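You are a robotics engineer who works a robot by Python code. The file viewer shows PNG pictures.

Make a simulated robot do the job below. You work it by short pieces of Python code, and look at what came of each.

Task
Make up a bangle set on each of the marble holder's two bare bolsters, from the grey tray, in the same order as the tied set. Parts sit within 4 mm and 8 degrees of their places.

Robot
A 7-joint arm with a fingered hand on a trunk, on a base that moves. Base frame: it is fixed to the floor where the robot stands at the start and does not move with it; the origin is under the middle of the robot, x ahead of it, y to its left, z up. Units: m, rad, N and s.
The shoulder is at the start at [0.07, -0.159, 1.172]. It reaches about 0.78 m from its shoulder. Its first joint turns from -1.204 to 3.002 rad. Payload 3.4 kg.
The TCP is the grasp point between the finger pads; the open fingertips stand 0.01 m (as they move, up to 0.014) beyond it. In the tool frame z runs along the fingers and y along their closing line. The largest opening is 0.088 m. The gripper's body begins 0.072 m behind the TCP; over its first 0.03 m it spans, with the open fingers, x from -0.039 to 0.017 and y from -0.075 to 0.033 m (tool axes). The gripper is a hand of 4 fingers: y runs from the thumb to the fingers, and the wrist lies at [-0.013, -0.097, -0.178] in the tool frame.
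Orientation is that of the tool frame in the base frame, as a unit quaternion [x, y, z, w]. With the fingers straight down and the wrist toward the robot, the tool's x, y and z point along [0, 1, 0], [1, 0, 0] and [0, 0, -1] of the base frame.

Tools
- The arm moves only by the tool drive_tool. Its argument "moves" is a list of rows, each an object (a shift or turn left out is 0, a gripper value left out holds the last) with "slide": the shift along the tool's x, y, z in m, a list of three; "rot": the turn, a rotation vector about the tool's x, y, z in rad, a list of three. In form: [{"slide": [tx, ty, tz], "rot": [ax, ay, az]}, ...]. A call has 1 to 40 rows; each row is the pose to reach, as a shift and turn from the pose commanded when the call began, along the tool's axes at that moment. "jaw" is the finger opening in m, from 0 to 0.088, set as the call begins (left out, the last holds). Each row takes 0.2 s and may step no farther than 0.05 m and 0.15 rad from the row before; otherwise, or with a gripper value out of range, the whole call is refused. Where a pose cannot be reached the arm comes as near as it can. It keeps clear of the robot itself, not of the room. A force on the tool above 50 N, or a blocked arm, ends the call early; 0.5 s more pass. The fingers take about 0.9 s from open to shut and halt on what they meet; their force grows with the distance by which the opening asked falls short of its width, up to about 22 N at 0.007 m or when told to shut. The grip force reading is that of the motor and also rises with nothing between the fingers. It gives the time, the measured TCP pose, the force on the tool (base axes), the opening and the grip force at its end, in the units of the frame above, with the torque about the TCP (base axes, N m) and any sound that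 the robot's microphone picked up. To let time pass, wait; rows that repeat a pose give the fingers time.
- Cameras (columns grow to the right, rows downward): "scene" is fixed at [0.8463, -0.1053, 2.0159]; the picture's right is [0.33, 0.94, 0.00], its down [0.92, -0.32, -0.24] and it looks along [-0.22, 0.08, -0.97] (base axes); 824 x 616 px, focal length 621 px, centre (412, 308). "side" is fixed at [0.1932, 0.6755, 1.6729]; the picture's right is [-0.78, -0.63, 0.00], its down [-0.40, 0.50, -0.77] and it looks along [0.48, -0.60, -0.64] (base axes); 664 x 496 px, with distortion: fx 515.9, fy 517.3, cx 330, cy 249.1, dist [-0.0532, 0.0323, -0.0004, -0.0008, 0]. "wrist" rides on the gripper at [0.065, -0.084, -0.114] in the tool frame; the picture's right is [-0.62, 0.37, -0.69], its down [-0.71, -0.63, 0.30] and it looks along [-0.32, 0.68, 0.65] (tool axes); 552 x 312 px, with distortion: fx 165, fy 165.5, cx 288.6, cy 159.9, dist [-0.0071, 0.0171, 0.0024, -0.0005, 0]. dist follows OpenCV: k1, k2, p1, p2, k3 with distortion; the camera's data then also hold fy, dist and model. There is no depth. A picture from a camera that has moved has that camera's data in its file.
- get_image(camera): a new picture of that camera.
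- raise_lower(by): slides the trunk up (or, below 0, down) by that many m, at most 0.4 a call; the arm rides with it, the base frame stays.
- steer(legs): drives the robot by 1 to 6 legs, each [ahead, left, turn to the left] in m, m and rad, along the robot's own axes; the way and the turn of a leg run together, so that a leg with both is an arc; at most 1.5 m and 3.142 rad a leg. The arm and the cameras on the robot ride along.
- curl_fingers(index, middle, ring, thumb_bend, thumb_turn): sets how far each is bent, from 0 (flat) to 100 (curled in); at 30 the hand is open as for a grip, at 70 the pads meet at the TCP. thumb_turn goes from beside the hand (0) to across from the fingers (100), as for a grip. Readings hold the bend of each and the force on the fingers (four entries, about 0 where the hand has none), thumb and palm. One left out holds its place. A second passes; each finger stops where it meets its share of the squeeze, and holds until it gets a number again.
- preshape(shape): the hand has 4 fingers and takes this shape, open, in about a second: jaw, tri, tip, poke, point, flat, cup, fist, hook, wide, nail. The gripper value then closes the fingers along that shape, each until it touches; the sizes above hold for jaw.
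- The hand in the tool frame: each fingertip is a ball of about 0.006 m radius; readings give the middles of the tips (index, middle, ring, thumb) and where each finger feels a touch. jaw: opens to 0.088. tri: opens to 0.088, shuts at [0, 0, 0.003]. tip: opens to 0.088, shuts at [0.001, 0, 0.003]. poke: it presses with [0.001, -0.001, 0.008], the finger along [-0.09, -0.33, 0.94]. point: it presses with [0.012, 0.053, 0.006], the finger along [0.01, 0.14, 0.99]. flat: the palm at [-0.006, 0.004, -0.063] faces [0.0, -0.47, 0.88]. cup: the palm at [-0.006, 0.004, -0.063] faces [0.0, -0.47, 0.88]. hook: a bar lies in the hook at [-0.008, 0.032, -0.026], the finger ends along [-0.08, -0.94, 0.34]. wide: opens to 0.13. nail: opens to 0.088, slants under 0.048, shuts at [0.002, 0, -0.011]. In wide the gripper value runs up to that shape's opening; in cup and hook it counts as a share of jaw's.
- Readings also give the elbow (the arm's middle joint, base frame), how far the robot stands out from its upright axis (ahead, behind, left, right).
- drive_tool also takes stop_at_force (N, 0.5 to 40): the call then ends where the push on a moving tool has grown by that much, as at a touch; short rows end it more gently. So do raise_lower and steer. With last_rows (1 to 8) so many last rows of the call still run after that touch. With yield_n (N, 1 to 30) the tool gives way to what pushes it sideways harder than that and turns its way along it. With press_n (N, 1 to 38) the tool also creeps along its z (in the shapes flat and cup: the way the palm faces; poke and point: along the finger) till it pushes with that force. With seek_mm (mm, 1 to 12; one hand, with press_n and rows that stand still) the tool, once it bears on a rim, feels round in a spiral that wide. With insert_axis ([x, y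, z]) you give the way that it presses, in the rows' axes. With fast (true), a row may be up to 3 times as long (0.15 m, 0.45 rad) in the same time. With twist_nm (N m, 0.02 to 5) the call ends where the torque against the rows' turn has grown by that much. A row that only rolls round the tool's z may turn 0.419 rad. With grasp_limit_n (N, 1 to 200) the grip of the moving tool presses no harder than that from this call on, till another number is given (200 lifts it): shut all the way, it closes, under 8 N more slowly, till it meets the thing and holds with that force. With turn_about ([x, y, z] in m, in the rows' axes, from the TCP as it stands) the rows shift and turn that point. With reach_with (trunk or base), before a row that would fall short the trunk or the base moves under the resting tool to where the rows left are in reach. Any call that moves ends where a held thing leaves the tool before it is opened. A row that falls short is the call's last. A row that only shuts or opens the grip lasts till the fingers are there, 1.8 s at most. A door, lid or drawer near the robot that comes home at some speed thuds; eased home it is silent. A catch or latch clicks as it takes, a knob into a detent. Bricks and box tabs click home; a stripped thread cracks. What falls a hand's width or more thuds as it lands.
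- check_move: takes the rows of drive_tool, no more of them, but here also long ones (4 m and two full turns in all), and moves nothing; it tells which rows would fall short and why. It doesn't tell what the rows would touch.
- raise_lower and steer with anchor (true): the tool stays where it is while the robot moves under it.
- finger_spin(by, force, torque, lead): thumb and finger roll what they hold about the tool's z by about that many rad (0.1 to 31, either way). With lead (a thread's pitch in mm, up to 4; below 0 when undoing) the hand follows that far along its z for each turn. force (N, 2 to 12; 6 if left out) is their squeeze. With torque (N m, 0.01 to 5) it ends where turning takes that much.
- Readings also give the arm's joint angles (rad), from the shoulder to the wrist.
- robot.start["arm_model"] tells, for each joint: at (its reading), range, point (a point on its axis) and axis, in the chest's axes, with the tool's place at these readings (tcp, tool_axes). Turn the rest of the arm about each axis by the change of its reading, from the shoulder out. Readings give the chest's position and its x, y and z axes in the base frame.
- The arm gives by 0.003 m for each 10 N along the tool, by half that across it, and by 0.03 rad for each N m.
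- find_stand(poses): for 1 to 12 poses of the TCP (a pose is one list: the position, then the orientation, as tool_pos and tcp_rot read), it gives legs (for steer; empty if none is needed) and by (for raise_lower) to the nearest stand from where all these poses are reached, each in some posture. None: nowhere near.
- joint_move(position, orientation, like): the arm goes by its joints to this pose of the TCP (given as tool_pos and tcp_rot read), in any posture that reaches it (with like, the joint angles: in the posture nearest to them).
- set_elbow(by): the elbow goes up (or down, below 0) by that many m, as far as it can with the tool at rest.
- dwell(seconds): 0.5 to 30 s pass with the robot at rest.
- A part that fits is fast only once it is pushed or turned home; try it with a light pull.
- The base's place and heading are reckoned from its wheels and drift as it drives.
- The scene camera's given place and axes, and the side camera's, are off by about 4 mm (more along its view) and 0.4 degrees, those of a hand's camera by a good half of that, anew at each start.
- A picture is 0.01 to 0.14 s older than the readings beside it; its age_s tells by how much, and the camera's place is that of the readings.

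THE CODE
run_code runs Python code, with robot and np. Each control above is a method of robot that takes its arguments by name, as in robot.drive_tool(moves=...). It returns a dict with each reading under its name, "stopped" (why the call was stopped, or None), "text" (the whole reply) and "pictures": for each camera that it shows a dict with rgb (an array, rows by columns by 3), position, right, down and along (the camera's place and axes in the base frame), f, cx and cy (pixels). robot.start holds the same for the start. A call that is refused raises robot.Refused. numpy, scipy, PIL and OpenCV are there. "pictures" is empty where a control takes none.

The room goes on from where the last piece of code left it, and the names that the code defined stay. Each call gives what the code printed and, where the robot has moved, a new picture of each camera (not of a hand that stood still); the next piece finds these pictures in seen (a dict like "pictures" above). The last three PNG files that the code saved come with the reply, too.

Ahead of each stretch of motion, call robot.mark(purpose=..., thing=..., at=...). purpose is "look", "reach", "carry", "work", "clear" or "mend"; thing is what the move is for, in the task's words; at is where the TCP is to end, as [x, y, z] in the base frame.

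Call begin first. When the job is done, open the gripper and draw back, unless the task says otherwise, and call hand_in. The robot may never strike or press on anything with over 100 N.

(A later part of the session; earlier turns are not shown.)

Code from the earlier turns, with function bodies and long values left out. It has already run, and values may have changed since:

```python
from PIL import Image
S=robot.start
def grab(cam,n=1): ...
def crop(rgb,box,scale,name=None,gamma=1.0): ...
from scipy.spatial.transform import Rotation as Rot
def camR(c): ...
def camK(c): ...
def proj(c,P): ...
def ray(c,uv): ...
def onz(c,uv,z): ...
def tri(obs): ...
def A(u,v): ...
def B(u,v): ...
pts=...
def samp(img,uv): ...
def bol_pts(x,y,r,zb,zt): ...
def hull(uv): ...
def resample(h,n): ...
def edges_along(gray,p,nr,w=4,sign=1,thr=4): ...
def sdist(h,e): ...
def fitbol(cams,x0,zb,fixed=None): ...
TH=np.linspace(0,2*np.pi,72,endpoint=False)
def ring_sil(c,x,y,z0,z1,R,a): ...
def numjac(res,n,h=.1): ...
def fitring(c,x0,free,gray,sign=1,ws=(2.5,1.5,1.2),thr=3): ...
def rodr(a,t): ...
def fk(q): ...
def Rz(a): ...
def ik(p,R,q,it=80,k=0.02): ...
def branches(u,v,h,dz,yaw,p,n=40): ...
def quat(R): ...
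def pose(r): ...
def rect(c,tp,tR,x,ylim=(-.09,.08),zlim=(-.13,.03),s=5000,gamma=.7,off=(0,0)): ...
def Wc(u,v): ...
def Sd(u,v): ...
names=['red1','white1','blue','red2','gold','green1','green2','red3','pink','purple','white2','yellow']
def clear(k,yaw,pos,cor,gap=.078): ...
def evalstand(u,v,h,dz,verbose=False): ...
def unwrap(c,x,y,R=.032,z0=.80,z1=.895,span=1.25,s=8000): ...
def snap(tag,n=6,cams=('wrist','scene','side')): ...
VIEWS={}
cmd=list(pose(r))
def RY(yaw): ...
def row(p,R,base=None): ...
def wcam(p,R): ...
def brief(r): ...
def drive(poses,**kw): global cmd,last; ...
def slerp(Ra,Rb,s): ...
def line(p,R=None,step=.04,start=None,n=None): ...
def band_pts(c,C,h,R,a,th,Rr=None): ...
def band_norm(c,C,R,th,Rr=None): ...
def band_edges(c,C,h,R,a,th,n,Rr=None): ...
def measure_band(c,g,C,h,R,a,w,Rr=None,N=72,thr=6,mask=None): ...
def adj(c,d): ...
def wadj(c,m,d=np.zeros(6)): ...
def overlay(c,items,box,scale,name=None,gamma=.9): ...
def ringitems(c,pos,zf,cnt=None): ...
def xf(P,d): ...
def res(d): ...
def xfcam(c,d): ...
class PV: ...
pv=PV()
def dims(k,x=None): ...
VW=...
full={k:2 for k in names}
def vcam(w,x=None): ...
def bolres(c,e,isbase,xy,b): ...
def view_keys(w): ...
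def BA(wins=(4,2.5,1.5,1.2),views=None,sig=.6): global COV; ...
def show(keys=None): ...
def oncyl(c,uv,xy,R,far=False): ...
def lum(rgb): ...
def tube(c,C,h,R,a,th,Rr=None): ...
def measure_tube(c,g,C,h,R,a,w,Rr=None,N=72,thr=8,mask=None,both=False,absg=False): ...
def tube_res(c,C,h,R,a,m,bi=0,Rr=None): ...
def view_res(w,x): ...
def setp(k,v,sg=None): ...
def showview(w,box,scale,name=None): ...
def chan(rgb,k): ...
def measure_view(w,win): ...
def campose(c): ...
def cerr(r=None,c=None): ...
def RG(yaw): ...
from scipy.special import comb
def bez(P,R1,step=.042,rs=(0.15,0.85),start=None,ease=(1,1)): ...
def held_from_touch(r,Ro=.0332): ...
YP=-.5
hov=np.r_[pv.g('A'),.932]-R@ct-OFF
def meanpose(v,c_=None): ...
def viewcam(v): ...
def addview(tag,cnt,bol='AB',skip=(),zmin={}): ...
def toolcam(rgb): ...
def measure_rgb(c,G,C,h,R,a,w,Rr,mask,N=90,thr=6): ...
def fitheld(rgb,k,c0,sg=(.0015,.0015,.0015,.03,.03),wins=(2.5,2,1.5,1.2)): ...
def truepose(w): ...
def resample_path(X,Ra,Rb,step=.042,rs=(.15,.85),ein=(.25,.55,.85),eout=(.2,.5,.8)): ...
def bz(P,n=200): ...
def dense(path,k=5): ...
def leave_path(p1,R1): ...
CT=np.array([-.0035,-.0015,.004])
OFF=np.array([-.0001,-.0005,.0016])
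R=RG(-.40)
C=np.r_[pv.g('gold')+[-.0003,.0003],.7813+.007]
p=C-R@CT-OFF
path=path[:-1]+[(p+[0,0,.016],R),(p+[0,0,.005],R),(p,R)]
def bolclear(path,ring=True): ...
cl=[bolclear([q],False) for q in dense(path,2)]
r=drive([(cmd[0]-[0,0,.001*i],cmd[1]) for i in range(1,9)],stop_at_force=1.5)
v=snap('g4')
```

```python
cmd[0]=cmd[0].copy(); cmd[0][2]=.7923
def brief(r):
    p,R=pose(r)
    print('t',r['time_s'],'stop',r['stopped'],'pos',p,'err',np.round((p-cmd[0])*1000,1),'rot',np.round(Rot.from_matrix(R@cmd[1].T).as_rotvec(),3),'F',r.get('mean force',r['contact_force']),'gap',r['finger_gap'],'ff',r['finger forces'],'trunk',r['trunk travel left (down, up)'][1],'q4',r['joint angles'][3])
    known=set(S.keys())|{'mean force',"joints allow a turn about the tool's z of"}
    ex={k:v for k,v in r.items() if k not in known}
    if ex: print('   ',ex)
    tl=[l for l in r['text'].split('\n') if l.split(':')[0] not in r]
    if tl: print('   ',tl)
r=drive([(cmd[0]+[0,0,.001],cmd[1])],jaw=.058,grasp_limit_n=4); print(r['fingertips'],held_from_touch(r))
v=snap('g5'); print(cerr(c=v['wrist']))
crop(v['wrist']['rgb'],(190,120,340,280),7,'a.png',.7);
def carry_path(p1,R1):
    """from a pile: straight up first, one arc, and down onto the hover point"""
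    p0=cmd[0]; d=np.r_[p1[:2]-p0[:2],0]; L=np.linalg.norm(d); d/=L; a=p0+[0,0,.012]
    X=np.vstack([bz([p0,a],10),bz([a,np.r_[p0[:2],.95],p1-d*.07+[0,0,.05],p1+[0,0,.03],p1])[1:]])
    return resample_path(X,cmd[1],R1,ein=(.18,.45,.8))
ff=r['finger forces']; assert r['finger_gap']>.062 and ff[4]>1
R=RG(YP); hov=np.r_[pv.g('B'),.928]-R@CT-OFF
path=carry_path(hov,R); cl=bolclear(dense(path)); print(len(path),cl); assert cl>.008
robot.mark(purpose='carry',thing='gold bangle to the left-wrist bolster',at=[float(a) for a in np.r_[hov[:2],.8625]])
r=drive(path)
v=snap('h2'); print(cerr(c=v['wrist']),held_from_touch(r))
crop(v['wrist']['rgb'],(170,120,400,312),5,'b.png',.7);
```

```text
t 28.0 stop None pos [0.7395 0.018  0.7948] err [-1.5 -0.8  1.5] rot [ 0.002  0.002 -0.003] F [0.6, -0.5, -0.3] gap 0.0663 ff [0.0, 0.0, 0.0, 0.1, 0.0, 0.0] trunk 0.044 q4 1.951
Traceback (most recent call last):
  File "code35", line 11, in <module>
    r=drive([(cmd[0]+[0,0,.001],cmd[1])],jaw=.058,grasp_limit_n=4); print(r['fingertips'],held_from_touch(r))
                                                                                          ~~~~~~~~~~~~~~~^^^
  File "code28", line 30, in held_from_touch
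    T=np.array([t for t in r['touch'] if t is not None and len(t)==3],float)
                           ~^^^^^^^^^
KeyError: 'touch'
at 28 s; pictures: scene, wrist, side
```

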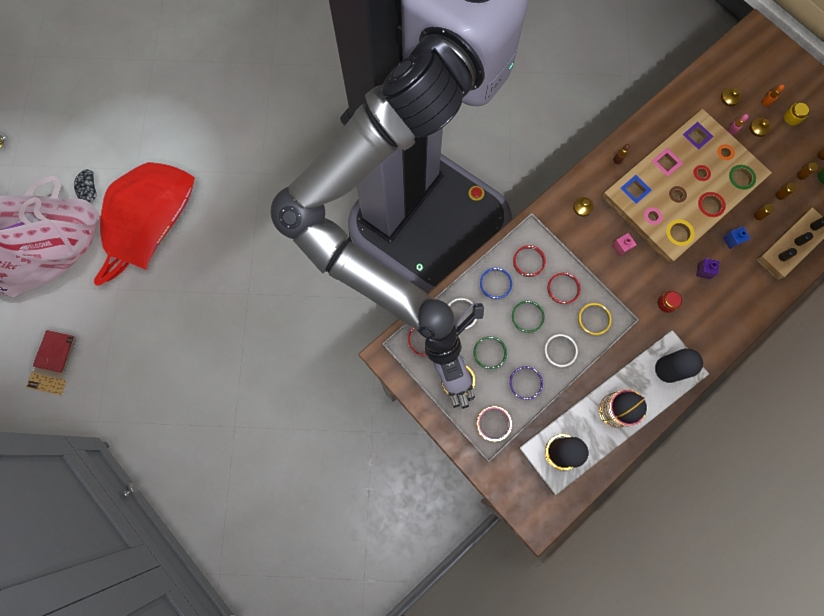

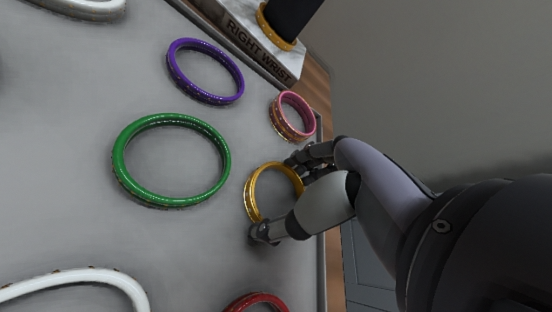

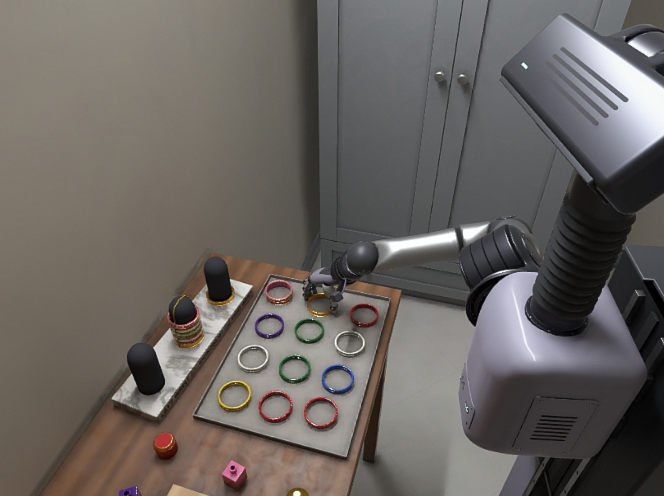

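```python
r=robot.dwell(seconds=.5); last=r; brief(r); print(r['fingertips'],held_from_touch(r))
v=snap('g5'); print(cerr(c=v['wrist']))
crop(v['wrist']['rgb'],(190,120,340,280),7,'a.png',.7);
def carry_path(p1,R1):
    """from a pile: straight up first, one arc, and down onto the hover point"""
    p0=cmd[0]; d=np.r_[p1[:2]-p0[:2],0]; L=np.linalg.norm(d); d/=L; a=p0+[0,0,.012]
    X=np.vstack([bz([p0,a],10),bz([a,np.r_[p0[:2],.95],p1-d*.07+[0,0,.05],p1+[0,0,.03],p1])[1:]])
    return resample_path(X,cmd[1],R1,ein=(.18,.45,.8))
ff=r['finger forces']; assert r['finger_gap']>.062 and ff[4]>1
R=RG(YP); hov=np.r_[pv.g('B'),.928]-R@CT-OFF
path=carry_path(hov,R); cl=bolclear(dense(path)); print(len(path),cl); assert cl>.008
robot.mark(purpose='carry',thing='gold bangle to the left-wrist bolster',at=[float(a) for a in np.r_[hov[:2],.8625]])
r=drive(path)
v=snap('h2'); print(cerr(c=v['wrist']),held_from_touch(r))
crop(v['wrist']['rgb'],(170,120,400,312),5,'b.png',.7);
```

```text
t 28.6 stop None pos [0.7394 0.0179 0.7946] err [-1.6 -0.9  1.3] rot [ 0.002  0.002 -0.003] F [-0.09, 0.28, 0.4] gap 0.0609 ff [1.9, 1.0, 0.5, 0.0, 3.5, 0.1] trunk 0.044 q4 1.951
    {'touch': [[0.004, 0.0325, 0.0027], [-0.0086, 0.0317, 0.0028], [-0.0199, 0.0296, 0.0], [0.0, -0.033, 0.0014]]}
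[[0.0048, 0.0357, 0.0034], [-0.0087, 0.0374, 0.0022], [-0.0225, 0.0335, 0.0], [0.0001, -0.0381, 0.0013]] (array([-0.0041, -0.0001,  0.0331]), np.float64(0.001725))
(array([-1.2,  0.3,  2.1]), array([ 1.5,  6.6, -4.5]))
Traceback (most recent call last):
  File "code36", line 10, in <module>
    ff=r['finger forces']; assert r['finger_gap']>.062 and ff[4]>1
                                  ^^^^^^^^^^^^^^^^^^^^^^^^^^^^^^^^
AssertionError
at 29 s; pictures: scene, wrist, side, a.png
```

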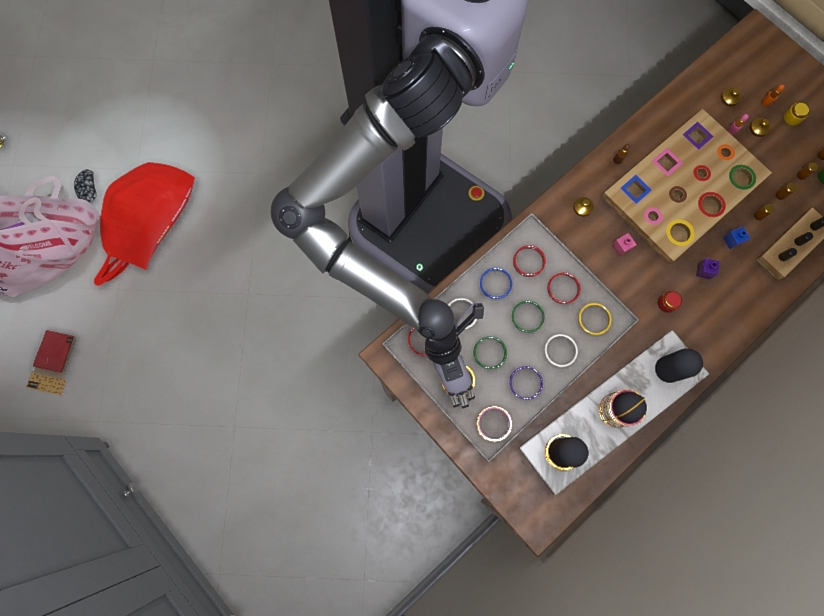

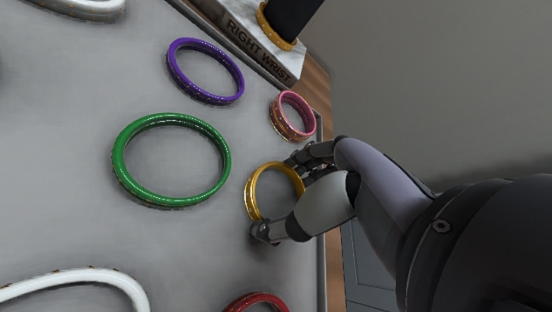

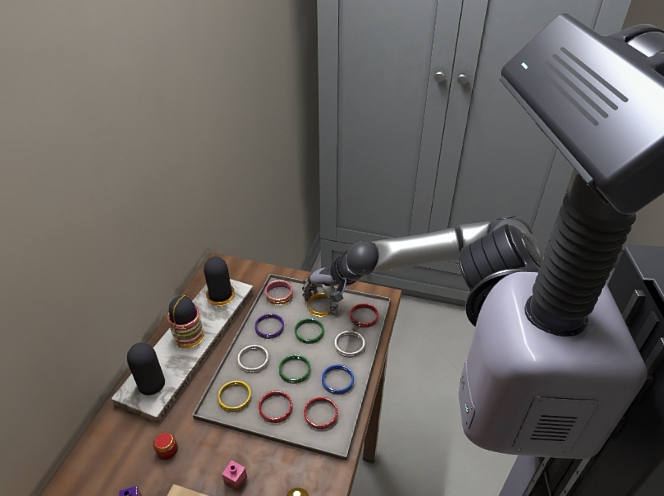

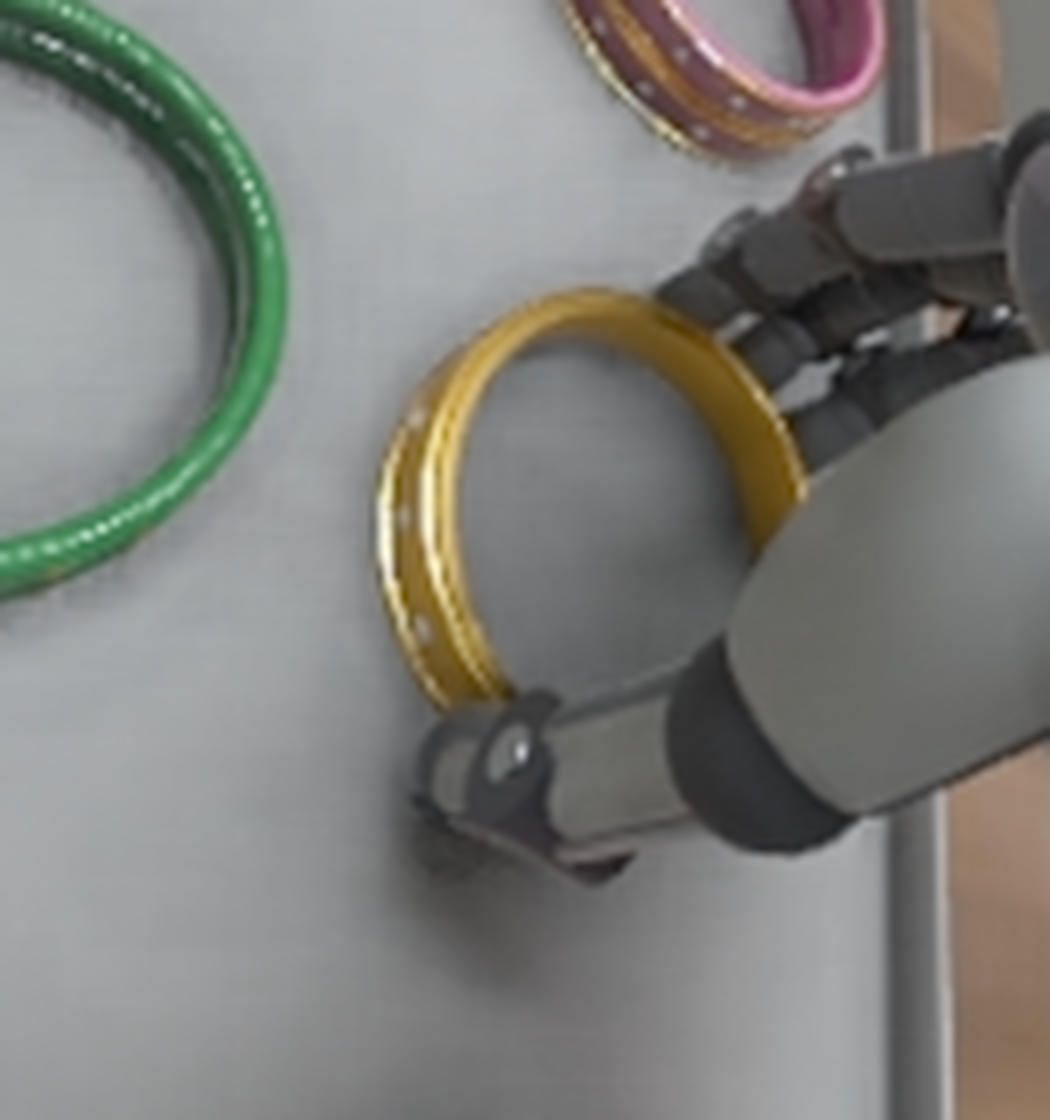

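```python
print(fitheld(VIEWS['g5']['wrist']['rgb'],'gold',[-.004,0,.004])[0]*1000)
ct=np.array([-.004,-.0003,.004]); OFF=np.array([-.0006,-.0005,.0016])
R=RG(YP); hov=np.r_[pv.g('B'),.928]-R@ct-OFF
path=carry_path(hov,R); cl=bolclear(dense(path)); print(len(path),cl); assert cl>.008
robot.mark(purpose='carry',thing='gold bangle to the left-wrist bolster',at=[float(a) for a in np.r_[hov[:2],.8625]])
r=drive(path)
v=snap('h2'); print(cerr(c=v['wrist']),held_from_touch(r)); v['pose']=meanpose(v,cmd)
crop(v['wrist']['rgb'],(170,120,400,312),5,'b.png',.7);
c1_=dict(full); c1_['gold']=1
addview('g3',c1_,zmin={'A':.83}); addview('h2',{},bol='B')
BA((2.5,1.5,1.2),views=VW[-2:]); show(['mount','zf','gold','A','B','bol']+[k for k in pv.idx if k[0]=='v'])
x,sd,e,n,it=fitheld(v['wrist']['rgb'],'gold',ct); print(x*1000,sd*1000,e,n)
w=VW[-1]; c=vcam(w); xy=pv.g('B'); b=pv.g('bol')
it.append((resample(hull(proj(c,bol_pts(xy[0],xy[1],b[0],b[2],b[1]))),80)[0],(255,255,0)))
overlay(c,it,(190,130,340,260),8,'a.png',.7)
p,R=truepose(w); print('ring',p+R@x[:3],p+R@ct,'bolster',xy,'tool-cmd',(p-cmd[0])*1000)
```

```text
[-4.2052 -1.8083  6.2598 21.9318  4.2632]
15 0.0197
t 33.0 stop None pos [0.8619 0.4125 0.9333] err [ 0.1 -0.9  2.6] rot [-0.     0.002  0.002] F [0.6, 0.1, -0.8] gap 0.0596 ff [1.8, 1.1, 0.6, 0.1, 3.4, 0.0] trunk 0.044 q4 1.011
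    {'touch': [[0.0045, 0.0328, 0.0023], [-0.0089, 0.0328, 0.0026], [-0.0202, 0.0299, 0.0006], [-0.0002, -0.0323, 0.0019]]}
(array([ 1. , -1. ,  1.8]), array([-1.4,  5.6,  0.7])) (array([-0.0042,  0.0006,  0.0331]), np.float64(0.0018499999999999999))
sc0 1220 0.12; sd0 951 0.26; top 822 0.17; s1 661 0.12; s2 296 0.12; g1 256 0.12; h1 55 0.09; g3 206 0.08; h2 57 0.13; 
mount     [-0.19 -0.27  0.69  7.1   2.55  1.03] +- [1.1 1.  2.2 1.2 1.1 1.8]
zf        [781.17] +- [2.3]
gold      [739.69  14.8 ] +- [1.1 1.1]
A         [936.52 151.07] +- [1. 1.]
B         [860.78 409.34] +- [1.2 1.1]
bol       [ 26.72 913.98 801.07] +- [0.1 2.3 2.3]
vtop      [-0.04  0.04  0.31 -0.05  0.73  0.16] +- [0.5 0.5 0.5 1.1 1.1 0.8]
vs1       [-0.07 -0.07 -0.6  -0.34  0.15 -1.17] +- [0.5 0.5 0.3 1.  1.1 0.8]
vs2       [ 0.3  -0.18  0.68 -0.19 -0.04  1.44] +- [0.3 0.4 0.3 1.2 1.2 0.8]
vg1       [-0.34  0.    0.31  0.63 -0.23  0.01] +- [0.3 0.3 0.3 1.2 1.2 0.8]
vh1       [-0.08 -0.   -0.31  0.02  0.23 -0.03] +- [0.4 0.4 0.5 1.3 1.3 1.5]
vg3       [ 0.34  0.42 -0.44  0.27 -0.2  -0.37] +- [0.3 0.3 0.3 1.3 1.2 0.9]
vh2       [-0.15 -0.23  0.01 -0.48  0.38 -0.18] +- [0.5 0.5 0.5 1.4 1.4 1.5]
[-4.0196 -2.1474  5.3982 28.1627 25.3067] [ 0.3447  0.7399  0.9714 10.6091 12.471 ] 0.12963359323885615 94
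ring [0.8593 0.4089 0.927 ] [0.8611 0.4086 0.9284] bolster [0.8608 0.4093] tool-cmd [-0.0433 -1.1019  2.0045]
at 33 s; pictures: scene, wrist, side, b.png, a.png
```

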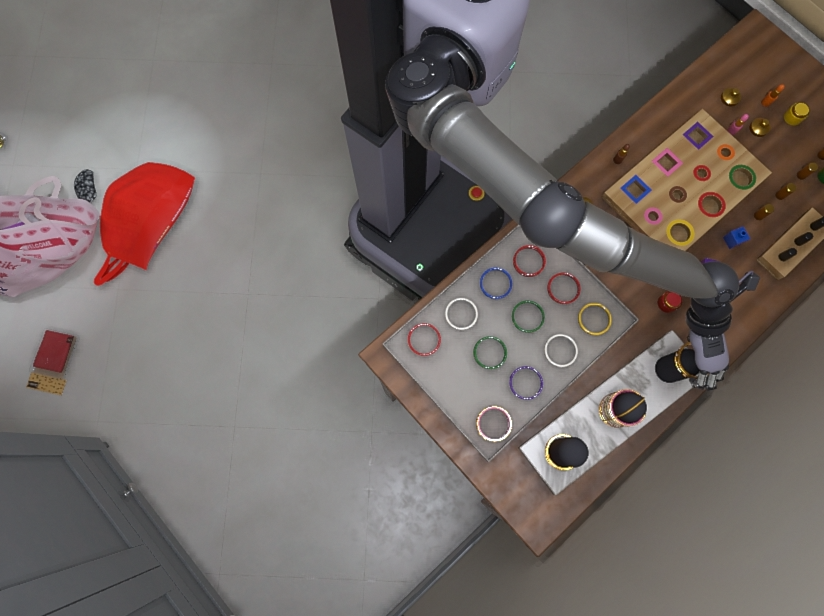

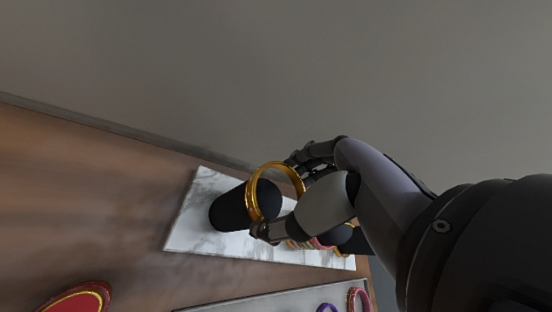

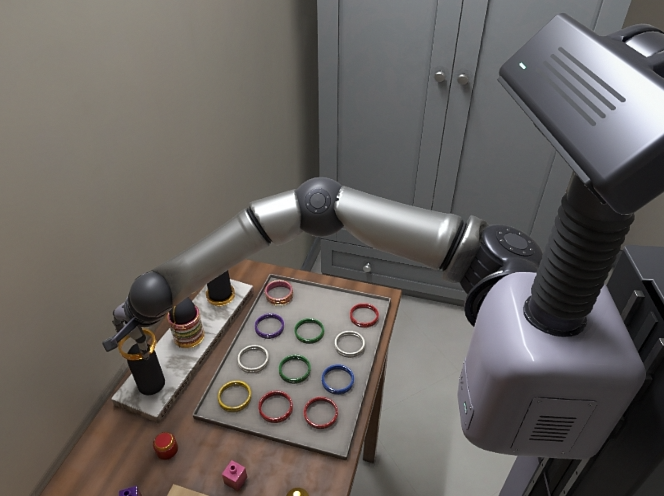

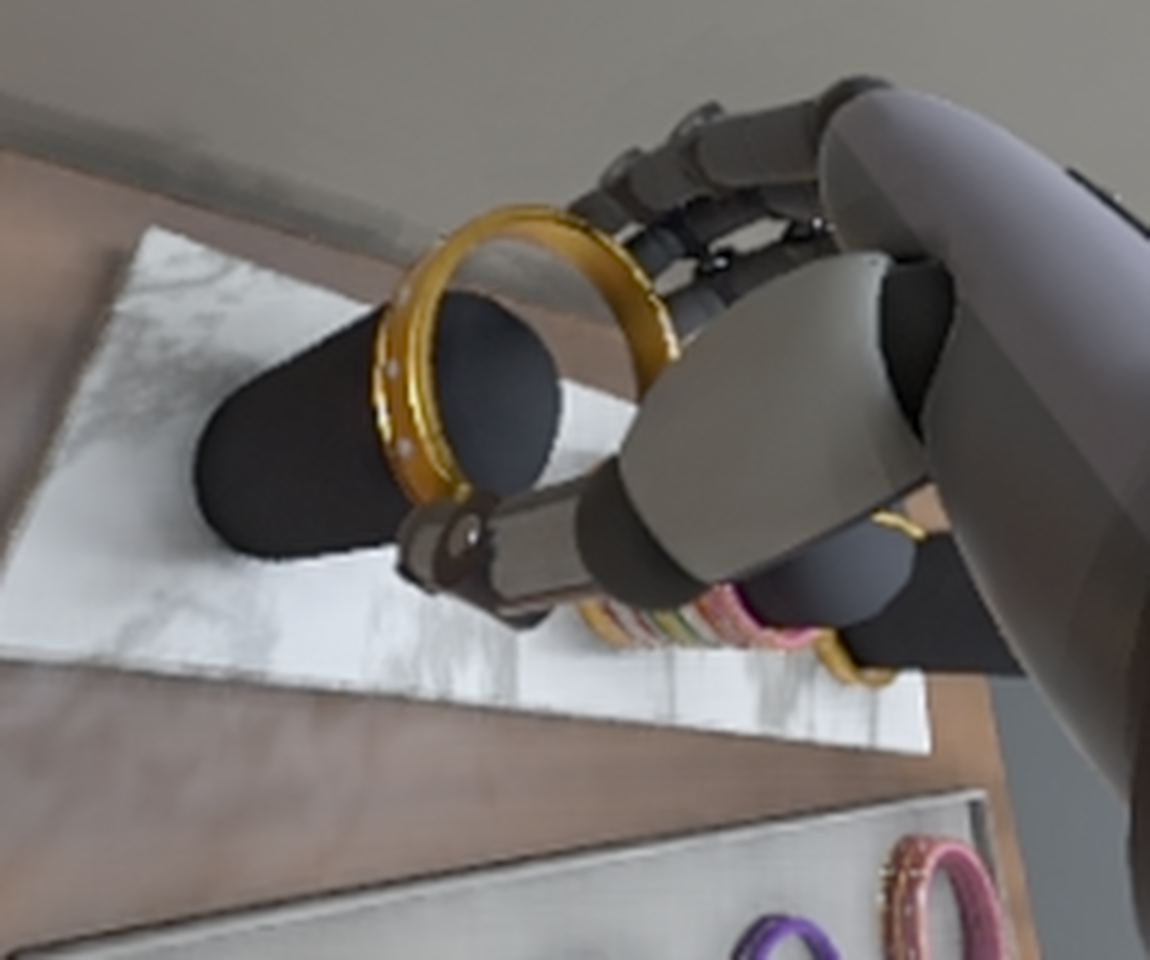

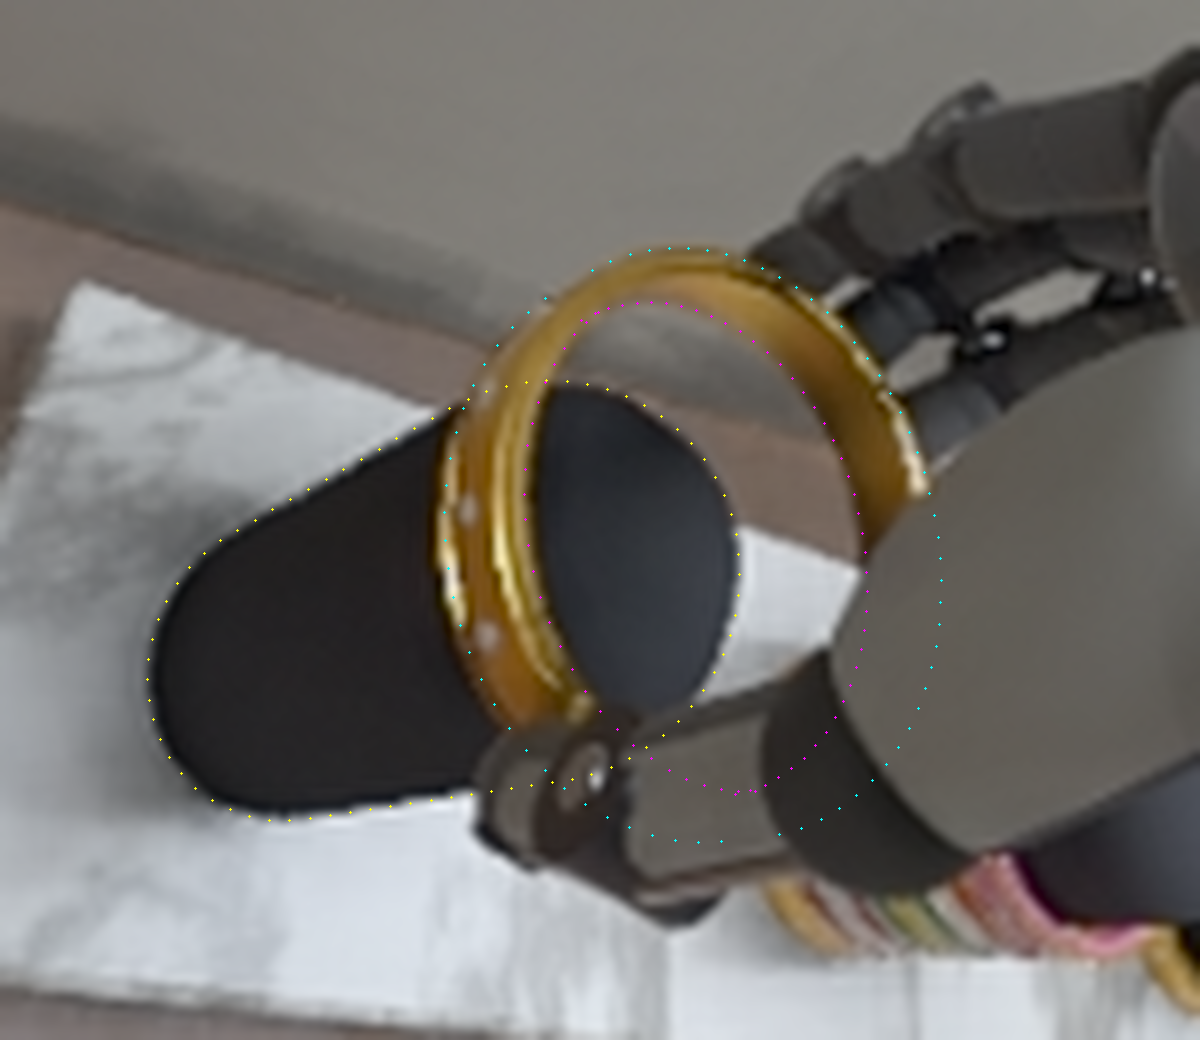

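```python
p=cmd[0]+[0,.0006,0]; p[2]=.8605
r=drive(line(p,n=7))
robot.mark(purpose='clear',thing='gold bangle on the left-wrist bolster',at=[float(cmd[0][0]),float(cmd[0][1]),0.935])
r=drive([tuple(cmd)],jaw=.077)
v=snap('r2')
crop(v['wrist']['rgb'],(170,120,380,300),5,'a.png',.6);
scB=vcam(VW[0]); sdB=vcam(VW[1])
cor3=np.array([tri([(scB,pts[k][0]),(sdB,pts[k][1])])[0] for k in('trayNW','trayN','trayE','trayS')]); print(cor3)
cor=cor3[:,:2]
def clear(k,yaw,gone=()):
    R=RY(yaw); c=pv.g(k); tips=[(.0052,.0444),(-.009,.044),(-.0227,.0434),(0,-.0445)]; m=1; mr=1
    for t in tips:
        p=c+(R@[t[0]+.0035,t[1]+.001,0])[:2]
        for j in names:
            if j!=k and j not in gone: m=min(m,np.linalg.norm(p-pv.g(j))-.0335-.0065)
        for i in range(4):
            e=cor[(i+1)%4]-cor[i]; n=np.array([e[1],-e[0]])/np.linalg.norm(e); mr=min(mr,(p-cor[i])@n-.0065-.002)
    return m,mr
ys=np.radians(np.arange(-60,11,5)); print('       ',np.degrees(ys)); gone=['gold']
ORDER=['red3','white2','red2','green2','yellow','green1','white1','red1','pink']
for k in ORDER:
    print(k.ljust(7),np.round([min(clear(k,y,gone))*1000 for y in ys],0)); gone.append(k)
```

```text
t 34.9 stop None pos [0.8616 0.4122 0.8634] err [-0.2 -1.8  2.9] rot [-0.     0.002  0.002] F [-0.8, -0.1, 0.0] gap 0.0596 ff [1.9, 1.2, 0.6, 0.0, 3.5, 0.0] trunk 0.044 q4 0.894
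    {'touch': [[0.0036, 0.0338, 0.0029], [-0.009, 0.0333, 0.0027], [-0.0198, 0.0288, -0.0007], [0.0004, -0.0317, 0.0019]]}
t 36.1 stop None pos [0.8615 0.4124 0.8634] err [-0.3 -1.6  2.9] rot [-0.     0.002  0.002] F [-0.17, -0.27, -0.04] gap 0.0764 ff [0.0, 0.0, 0.1, 0.1, 0.1, 0.0] trunk 0.044 q4 0.892
[[ 0.6223 -0.1005  0.7921]
 [ 0.4637  0.2836  0.792 ]
 [ 0.7482  0.3994  0.7888]
 [ 0.9053  0.0156  0.7881]]
        [-60. -55. -50. -45. -40. -35. -30. -25. -20. -15. -10.  -5.   0.   5.  10.]
red3    [10. 12. 14. 15. 12.  8.  6.  4.  2.  1.  1.  2.  3.  2.  1.]
white2  [ 9. 10. 12. 12. 10.  9.  7.  6.  5.  5.  5.  5.  5.  5.  4.]
red2    [ 1.  4.  7. 10. 14. 18. 22. 25. 23. 22. 21. 20. 19. 19. 20.]
green2  [20. 21. 23. 25. 28. 26. 23. 19. 17. 14. 12. 11. 10. 10. 11.]
yellow  [16. 17. 14. 12. 10.  8.  7.  5.  5.  4.  4.  4.  5.  4.  3.]
green1  [35. 31. 28. 24. 20. 17. 13. 11.  8.  7.  6.  5.  5.  6.  6.]
white1  [ 7.  9. 12. 15. 19. 17. 15. 12. 11.  9.  8.  7.  7.  7.  7.]
red1    [11. 12. 13. 10.  8.  5.  3.  1. -1. -2. -4. -4. -5. -5. -5.]
pink    [ -0.   0.  -0.  -2.  -5.  -6.  -8.  -9. -10. -10. -10. -10.  -9. -10. -11.]
at 36 s; pictures: scene, wrist, side, a.png
```

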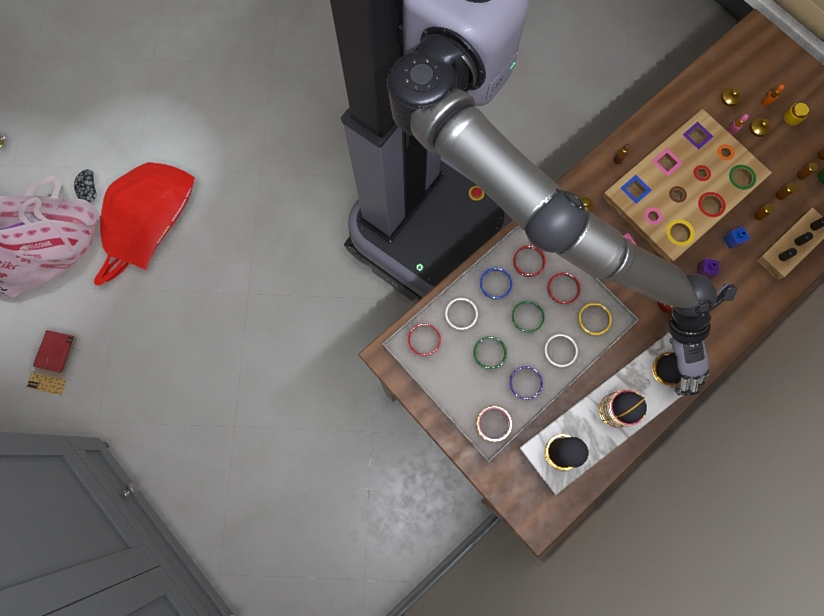

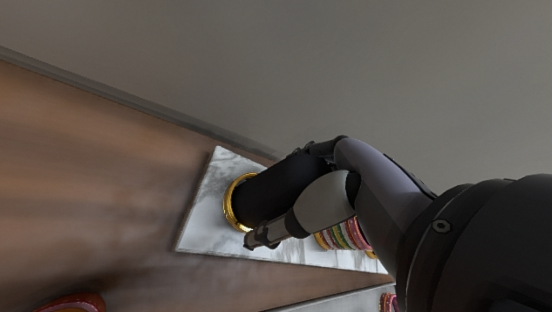

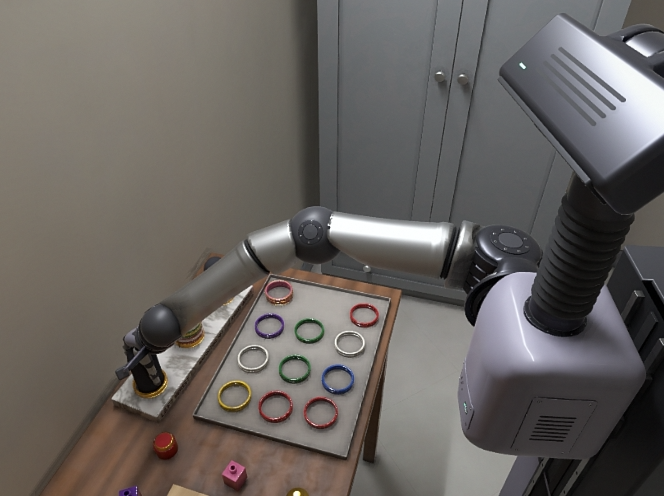

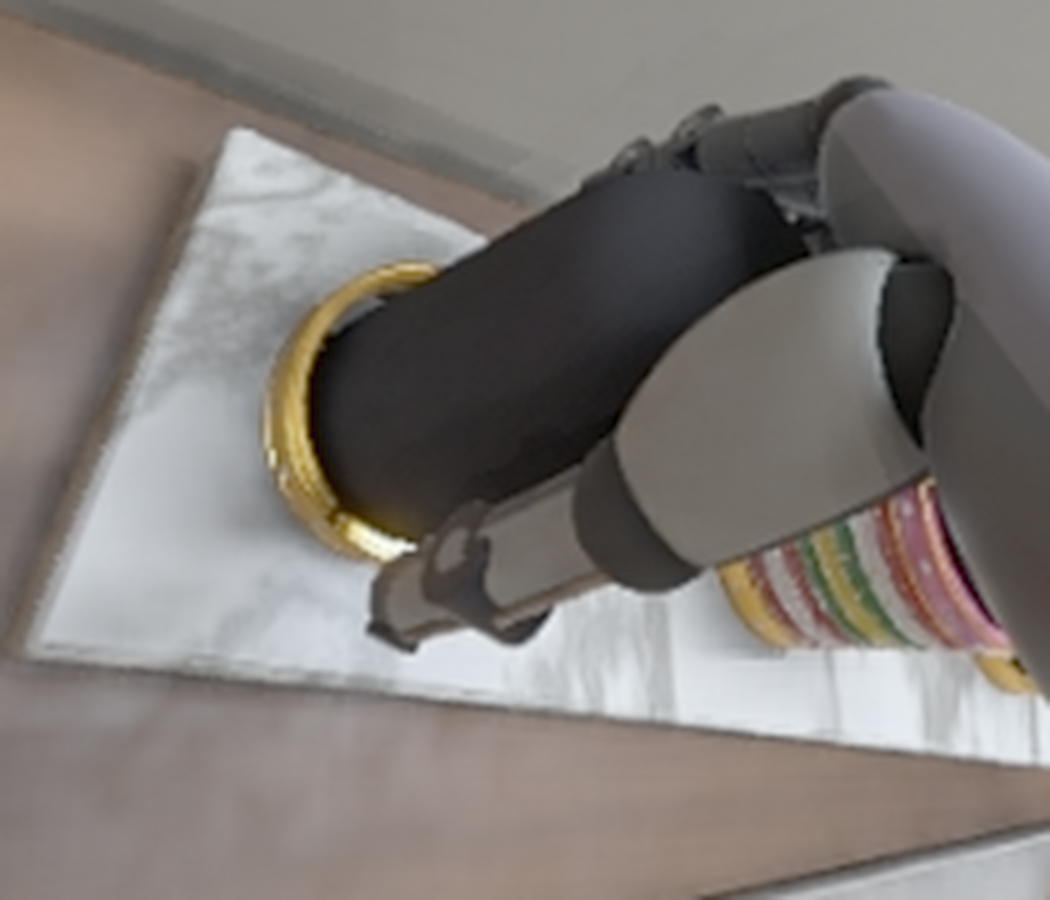

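```python
CNT={k:2 for k in names}; CNT['gold']=0
OFF=np.array([-.0004,-.0009,.0022]); CT=np.array([-.004,-.001,.004]); ZTOUCH=.794
YAW=dict(red3=-.68,white2=-.62,red2=-.5,green2=-.55,yellow=-.62,green1=-.55,white1=-.6,red1=-.8,pink=-.95)
def approach(k,z,jaw=.077,xy=None):
    R=RG(YAW[k]); xy=pv.g(k) if xy is None else xy
    p=np.r_[xy,0]-R@CT-OFF; p[2]=z-OFF[2]
    path=leave_path(p+[0,0,.02],R); path=path[:-1]+[(p+[0,0,.017],R),(p+[0,0,.006],R),(p+[0,0,.001],R),(p,R)]
    cl=bolclear(dense(path),False); assert cl>.001,cl
    ck=robot.check_move(moves=[row(*q) for q in path])['text']; assert 'every row is in reach' in ck,ck
    robot.mark(purpose='reach',thing=('upper ' if CNT[k]==2 else 'lower ')+k.rstrip('123')+' bangle',at=[float(a) for a in p+OFF])
    return drive(path,jaw=jaw)
def localize(tag,k,bol=''):
    """true tool pose from the piles in the wrist picture"""
    v=snap(tag); v['pose']=meanpose(v,cmd); addview(tag,CNT,bol=bol); w=VW[-1]
    for win in (2.5,1.5,1.2):
        measure_view(w,win); ids=pv.idx['v'+tag]
        for it in range(3):
            r0=view_res(w,pv.x); J=np.zeros((len(r0),6))
            for j,i in enumerate(ids):
                x=pv.x.copy(); x[i]+=1e-5; J[:,j]=(view_res(w,x)-r0)/1e-5
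            W=1/(1+(r0/(.35*win))**2)/.6**2; Hs=J.T@(J*W[:,None])+np.diag(1/pv.sg[ids]**2)
            pv.x[ids]-=np.linalg.solve(Hs,J.T@(W*r0)+pv.x[ids]/pv.sg[ids]**2)
    p,R=truepose(w); h=dims(k)[0]; C=np.r_[pv.g(k),pv.g('zf')[0]+(CNT[k]-.5)*h]
    print('loc',tag,'n',len(r0),'res',np.median(np.abs(r0)).round(2),'tool',p,'tool-cmd',np.round((p-cmd[0])*1000,1),'ring in tool',np.round(R.T@(C-p)*1000,1),'sd',np.round(np.sqrt(np.diag(np.linalg.inv(Hs)))[:3]*1000,1))
    return p,R,C
r=approach('red3',ZTOUCH+.0028)
p,R,C=localize('p3','red3')
showview(VW[-1],(170,120,340,280),7,'a.png');
print(r['fingertips'])
```

```text
t 40.4 stop None pos [0.637  0.2892 0.7984] err [-2.2 -0.6  3.8] rot [ 0.    -0.     0.004] F [-0.6, -0.3, 0.1] gap 0.0765 ff [0.0, 0.0, 0.1, 0.1, 0.0, 0.1] trunk 0.044 q4 2.04
loc p3 n 219 res 0.14 tool [0.6382 0.2881 0.7981] tool-cmd [-1.  -1.7  3.5] ring in tool [-3.3 -0.7  7.8] sd [0.2 0.2 0.2]
[[0.0056, 0.0451, 0.0026], [-0.0087, 0.044, 0.0023], [-0.0226, 0.0448, 0.0006], [0.0005, -0.0465, 0.0022]]
at 40 s; pictures: scene, wrist, side, a.png
```

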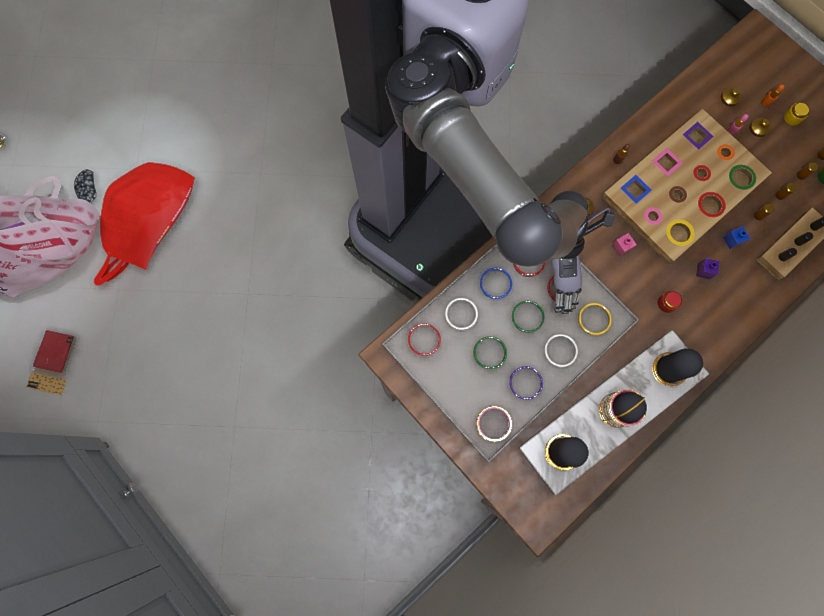

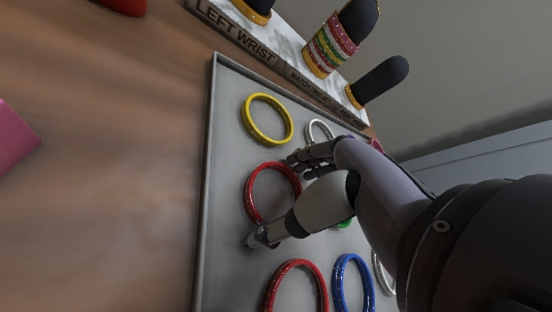

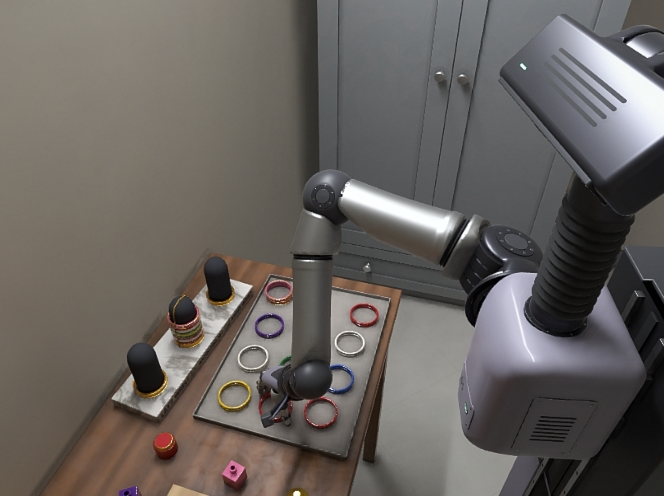

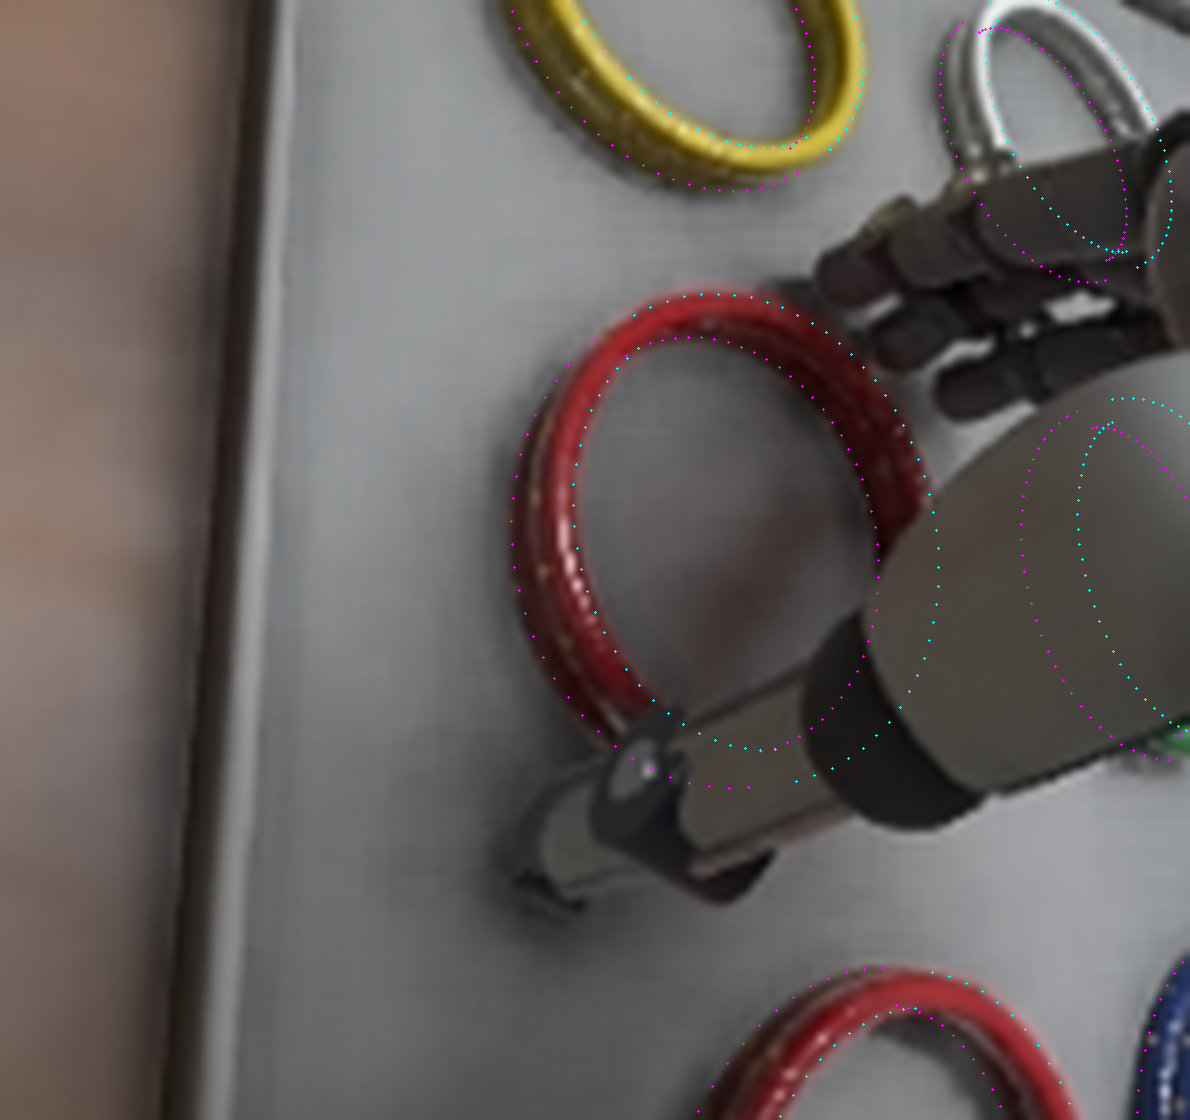

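```python
def loc_only(tag,cnt):
    addview(tag,cnt,bol=''); w=VW[-1]; pv.sg[pv.idx['v'+tag][:3]]=.002
    for win in (2.5,1.5,1.2):
        measure_view(w,win); ids=pv.idx['v'+tag]
        for it in range(3):
            r0=view_res(w,pv.x); J=np.zeros((len(r0),6))
            for j,i in enumerate(ids):
                x=pv.x.copy(); x[i]+=1e-5; J[:,j]=(view_res(w,x)-r0)/1e-5
            W=1/(1+(r0/(.35*win))**2)/.6**2; Hs=J.T@(J*W[:,None])+np.diag(1/pv.sg[ids]**2)
            pv.x[ids]-=np.linalg.solve(Hs,J.T@(W*r0)+pv.x[ids]/pv.sg[ids]**2)
    VW.pop(); return truepose(w)[0]
VIEWS['g5']['pose']=meanpose(VIEWS['g5'])
print('g3',truepose([w for w in VW if w['tag']=='g3'][0])[0],'g4',loc_only('g4',c1_),'g5',loc_only('g5',c1_))
BA((1.5,1.2),views=VW[-1:]); show(['mount','zf','red3','A','B','bol','vp3']); print(truepose(VW[-1])[0])
# fingertips against the picture, with the nominal open tips
c=toolcam(VIEWS['top']['wrist']['rgb']); it=[]
for t in S['fingertips']:
    P=np.array(t); d=P-c['position']; d/=np.linalg.norm(d); e1=np.cross(d,[0,0,1]); e1/=np.linalg.norm(e1); e2=np.cross(d,e1)
    it.append((proj(c,P+.006*(np.outer(np.cos(TH[::2]),e1)+np.outer(np.sin(TH[::2]),e2))),(0,255,0)))
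    it.append((proj(c,P+np.outer(np.arange(0,.0101,.002),[0,0,1])),(255,0,0)))
a=overlay(c,it,(280,140,330,190),14,None,.6); b=overlay(c,it,(230,215,280,265),14,None,.6); Image.fromarray(np.hstack([a,b])).save('a.png')
```

```text
g3 [0.7406 0.0187 0.7965] g4 [0.7412 0.0186 0.7953] g5 [0.7407 0.0189 0.7955]
sc0 1220 0.12; sd0 951 0.26; top 822 0.16; s1 661 0.11; s2 296 0.12; g1 256 0.11; h1 55 0.09; g3 206 0.08; h2 57 0.13; p3 221 0.12; 
mount     [ 0.41 -0.03  0.82  6.7   2.43  1.26] +- [1.  0.9 2.2 1.1 1.  1.6]
zf        [780.8] +- [2.2]
red3      [637.06 286.37] +- [1. 1.]
A         [936.9  151.68] +- [0.9 0.9]
B         [861.17 410.17] +- [1.  0.9]
bol       [ 26.73 913.76 800.76] +- [0.1 2.2 2.3]
vp3       [ 0.3  -0.43  0.53 -0.71 -0.66  0.09] +- [0.4 0.4 0.3 1.2 1.1 1.1]
[0.638  0.2885 0.7979]
at 40 s; pictures: a.png
```

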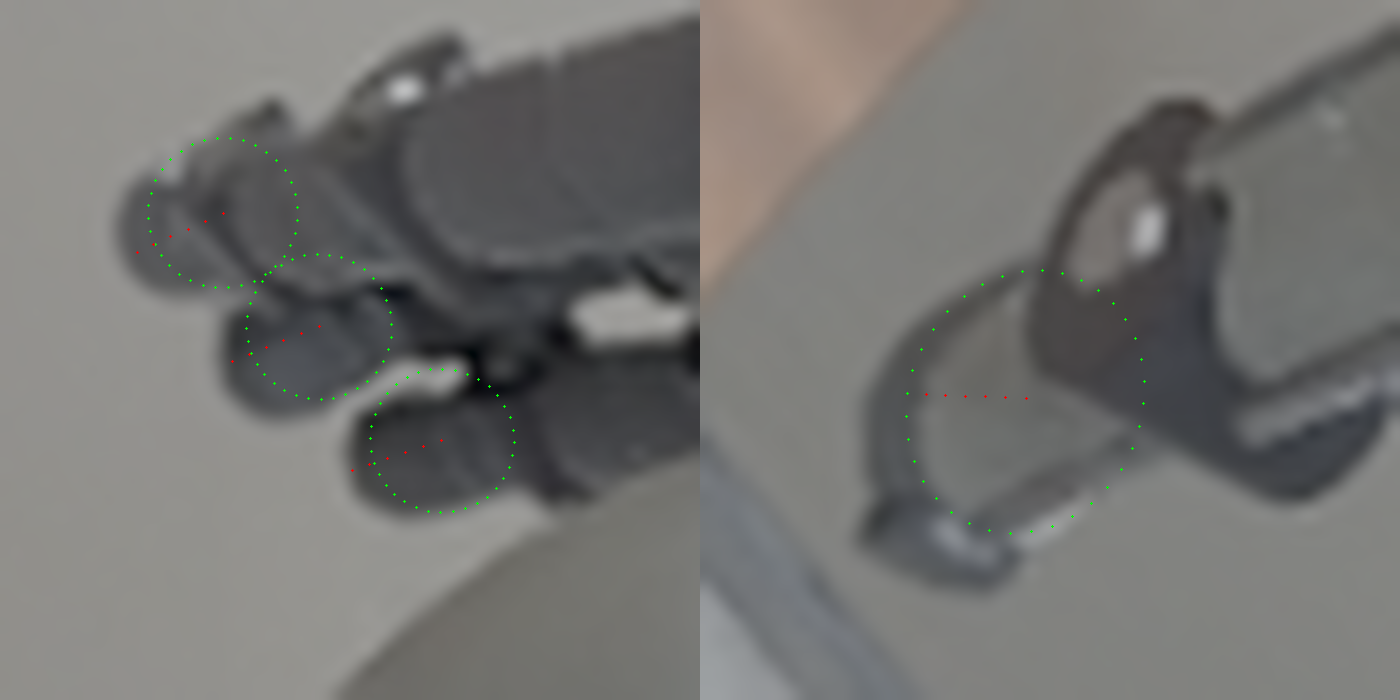

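```python
r=drive([tuple(cmd)],jaw=.058,grasp_limit_n=4); print(r['fingertips'],held_from_touch(r))
v=snap('q3')
x,sd,e,n,it=fitheld(v['wrist']['rgb'],'red3',[-.004,-.001,.007]); print(x*1000,sd*1000,e,n)
crop(v['wrist']['rgb'],(215,130,335,260),9,'a.png',.6);
```

```text
t 41.8 stop None pos [0.6377 0.2888 0.7979] err [-1.5 -1.   3.3] rot [ 0.    -0.     0.004] F [-0.18, 0.0, 0.1] gap 0.0606 ff [2.4, 1.0, 0.5, 0.2, 3.8, 0.0] trunk 0.044 q4 2.039
    {'touch': [[0.0035, 0.0324, 0.0022], [-0.0095, 0.0325, 0.0027], [-0.0202, 0.0275, 0.0008], [-0.0004, -0.0341, 0.0019]]}
[[0.0054, 0.036, 0.003], [-0.0089, 0.0358, 0.0038], [-0.0225, 0.0316, 0.0001], [-0.0001, -0.0382, 0.0021]] (array([-0.0021, -0.0006,  0.0336]), np.float64(0.0019))
[ -2.8063  -1.5607   7.1449 -12.5637   3.8942] [ 0.3338  0.7068  0.9931 12.5173 13.8702] 0.3046981365129753 92
at 42 s; pictures: scene, wrist, side, a.png
```

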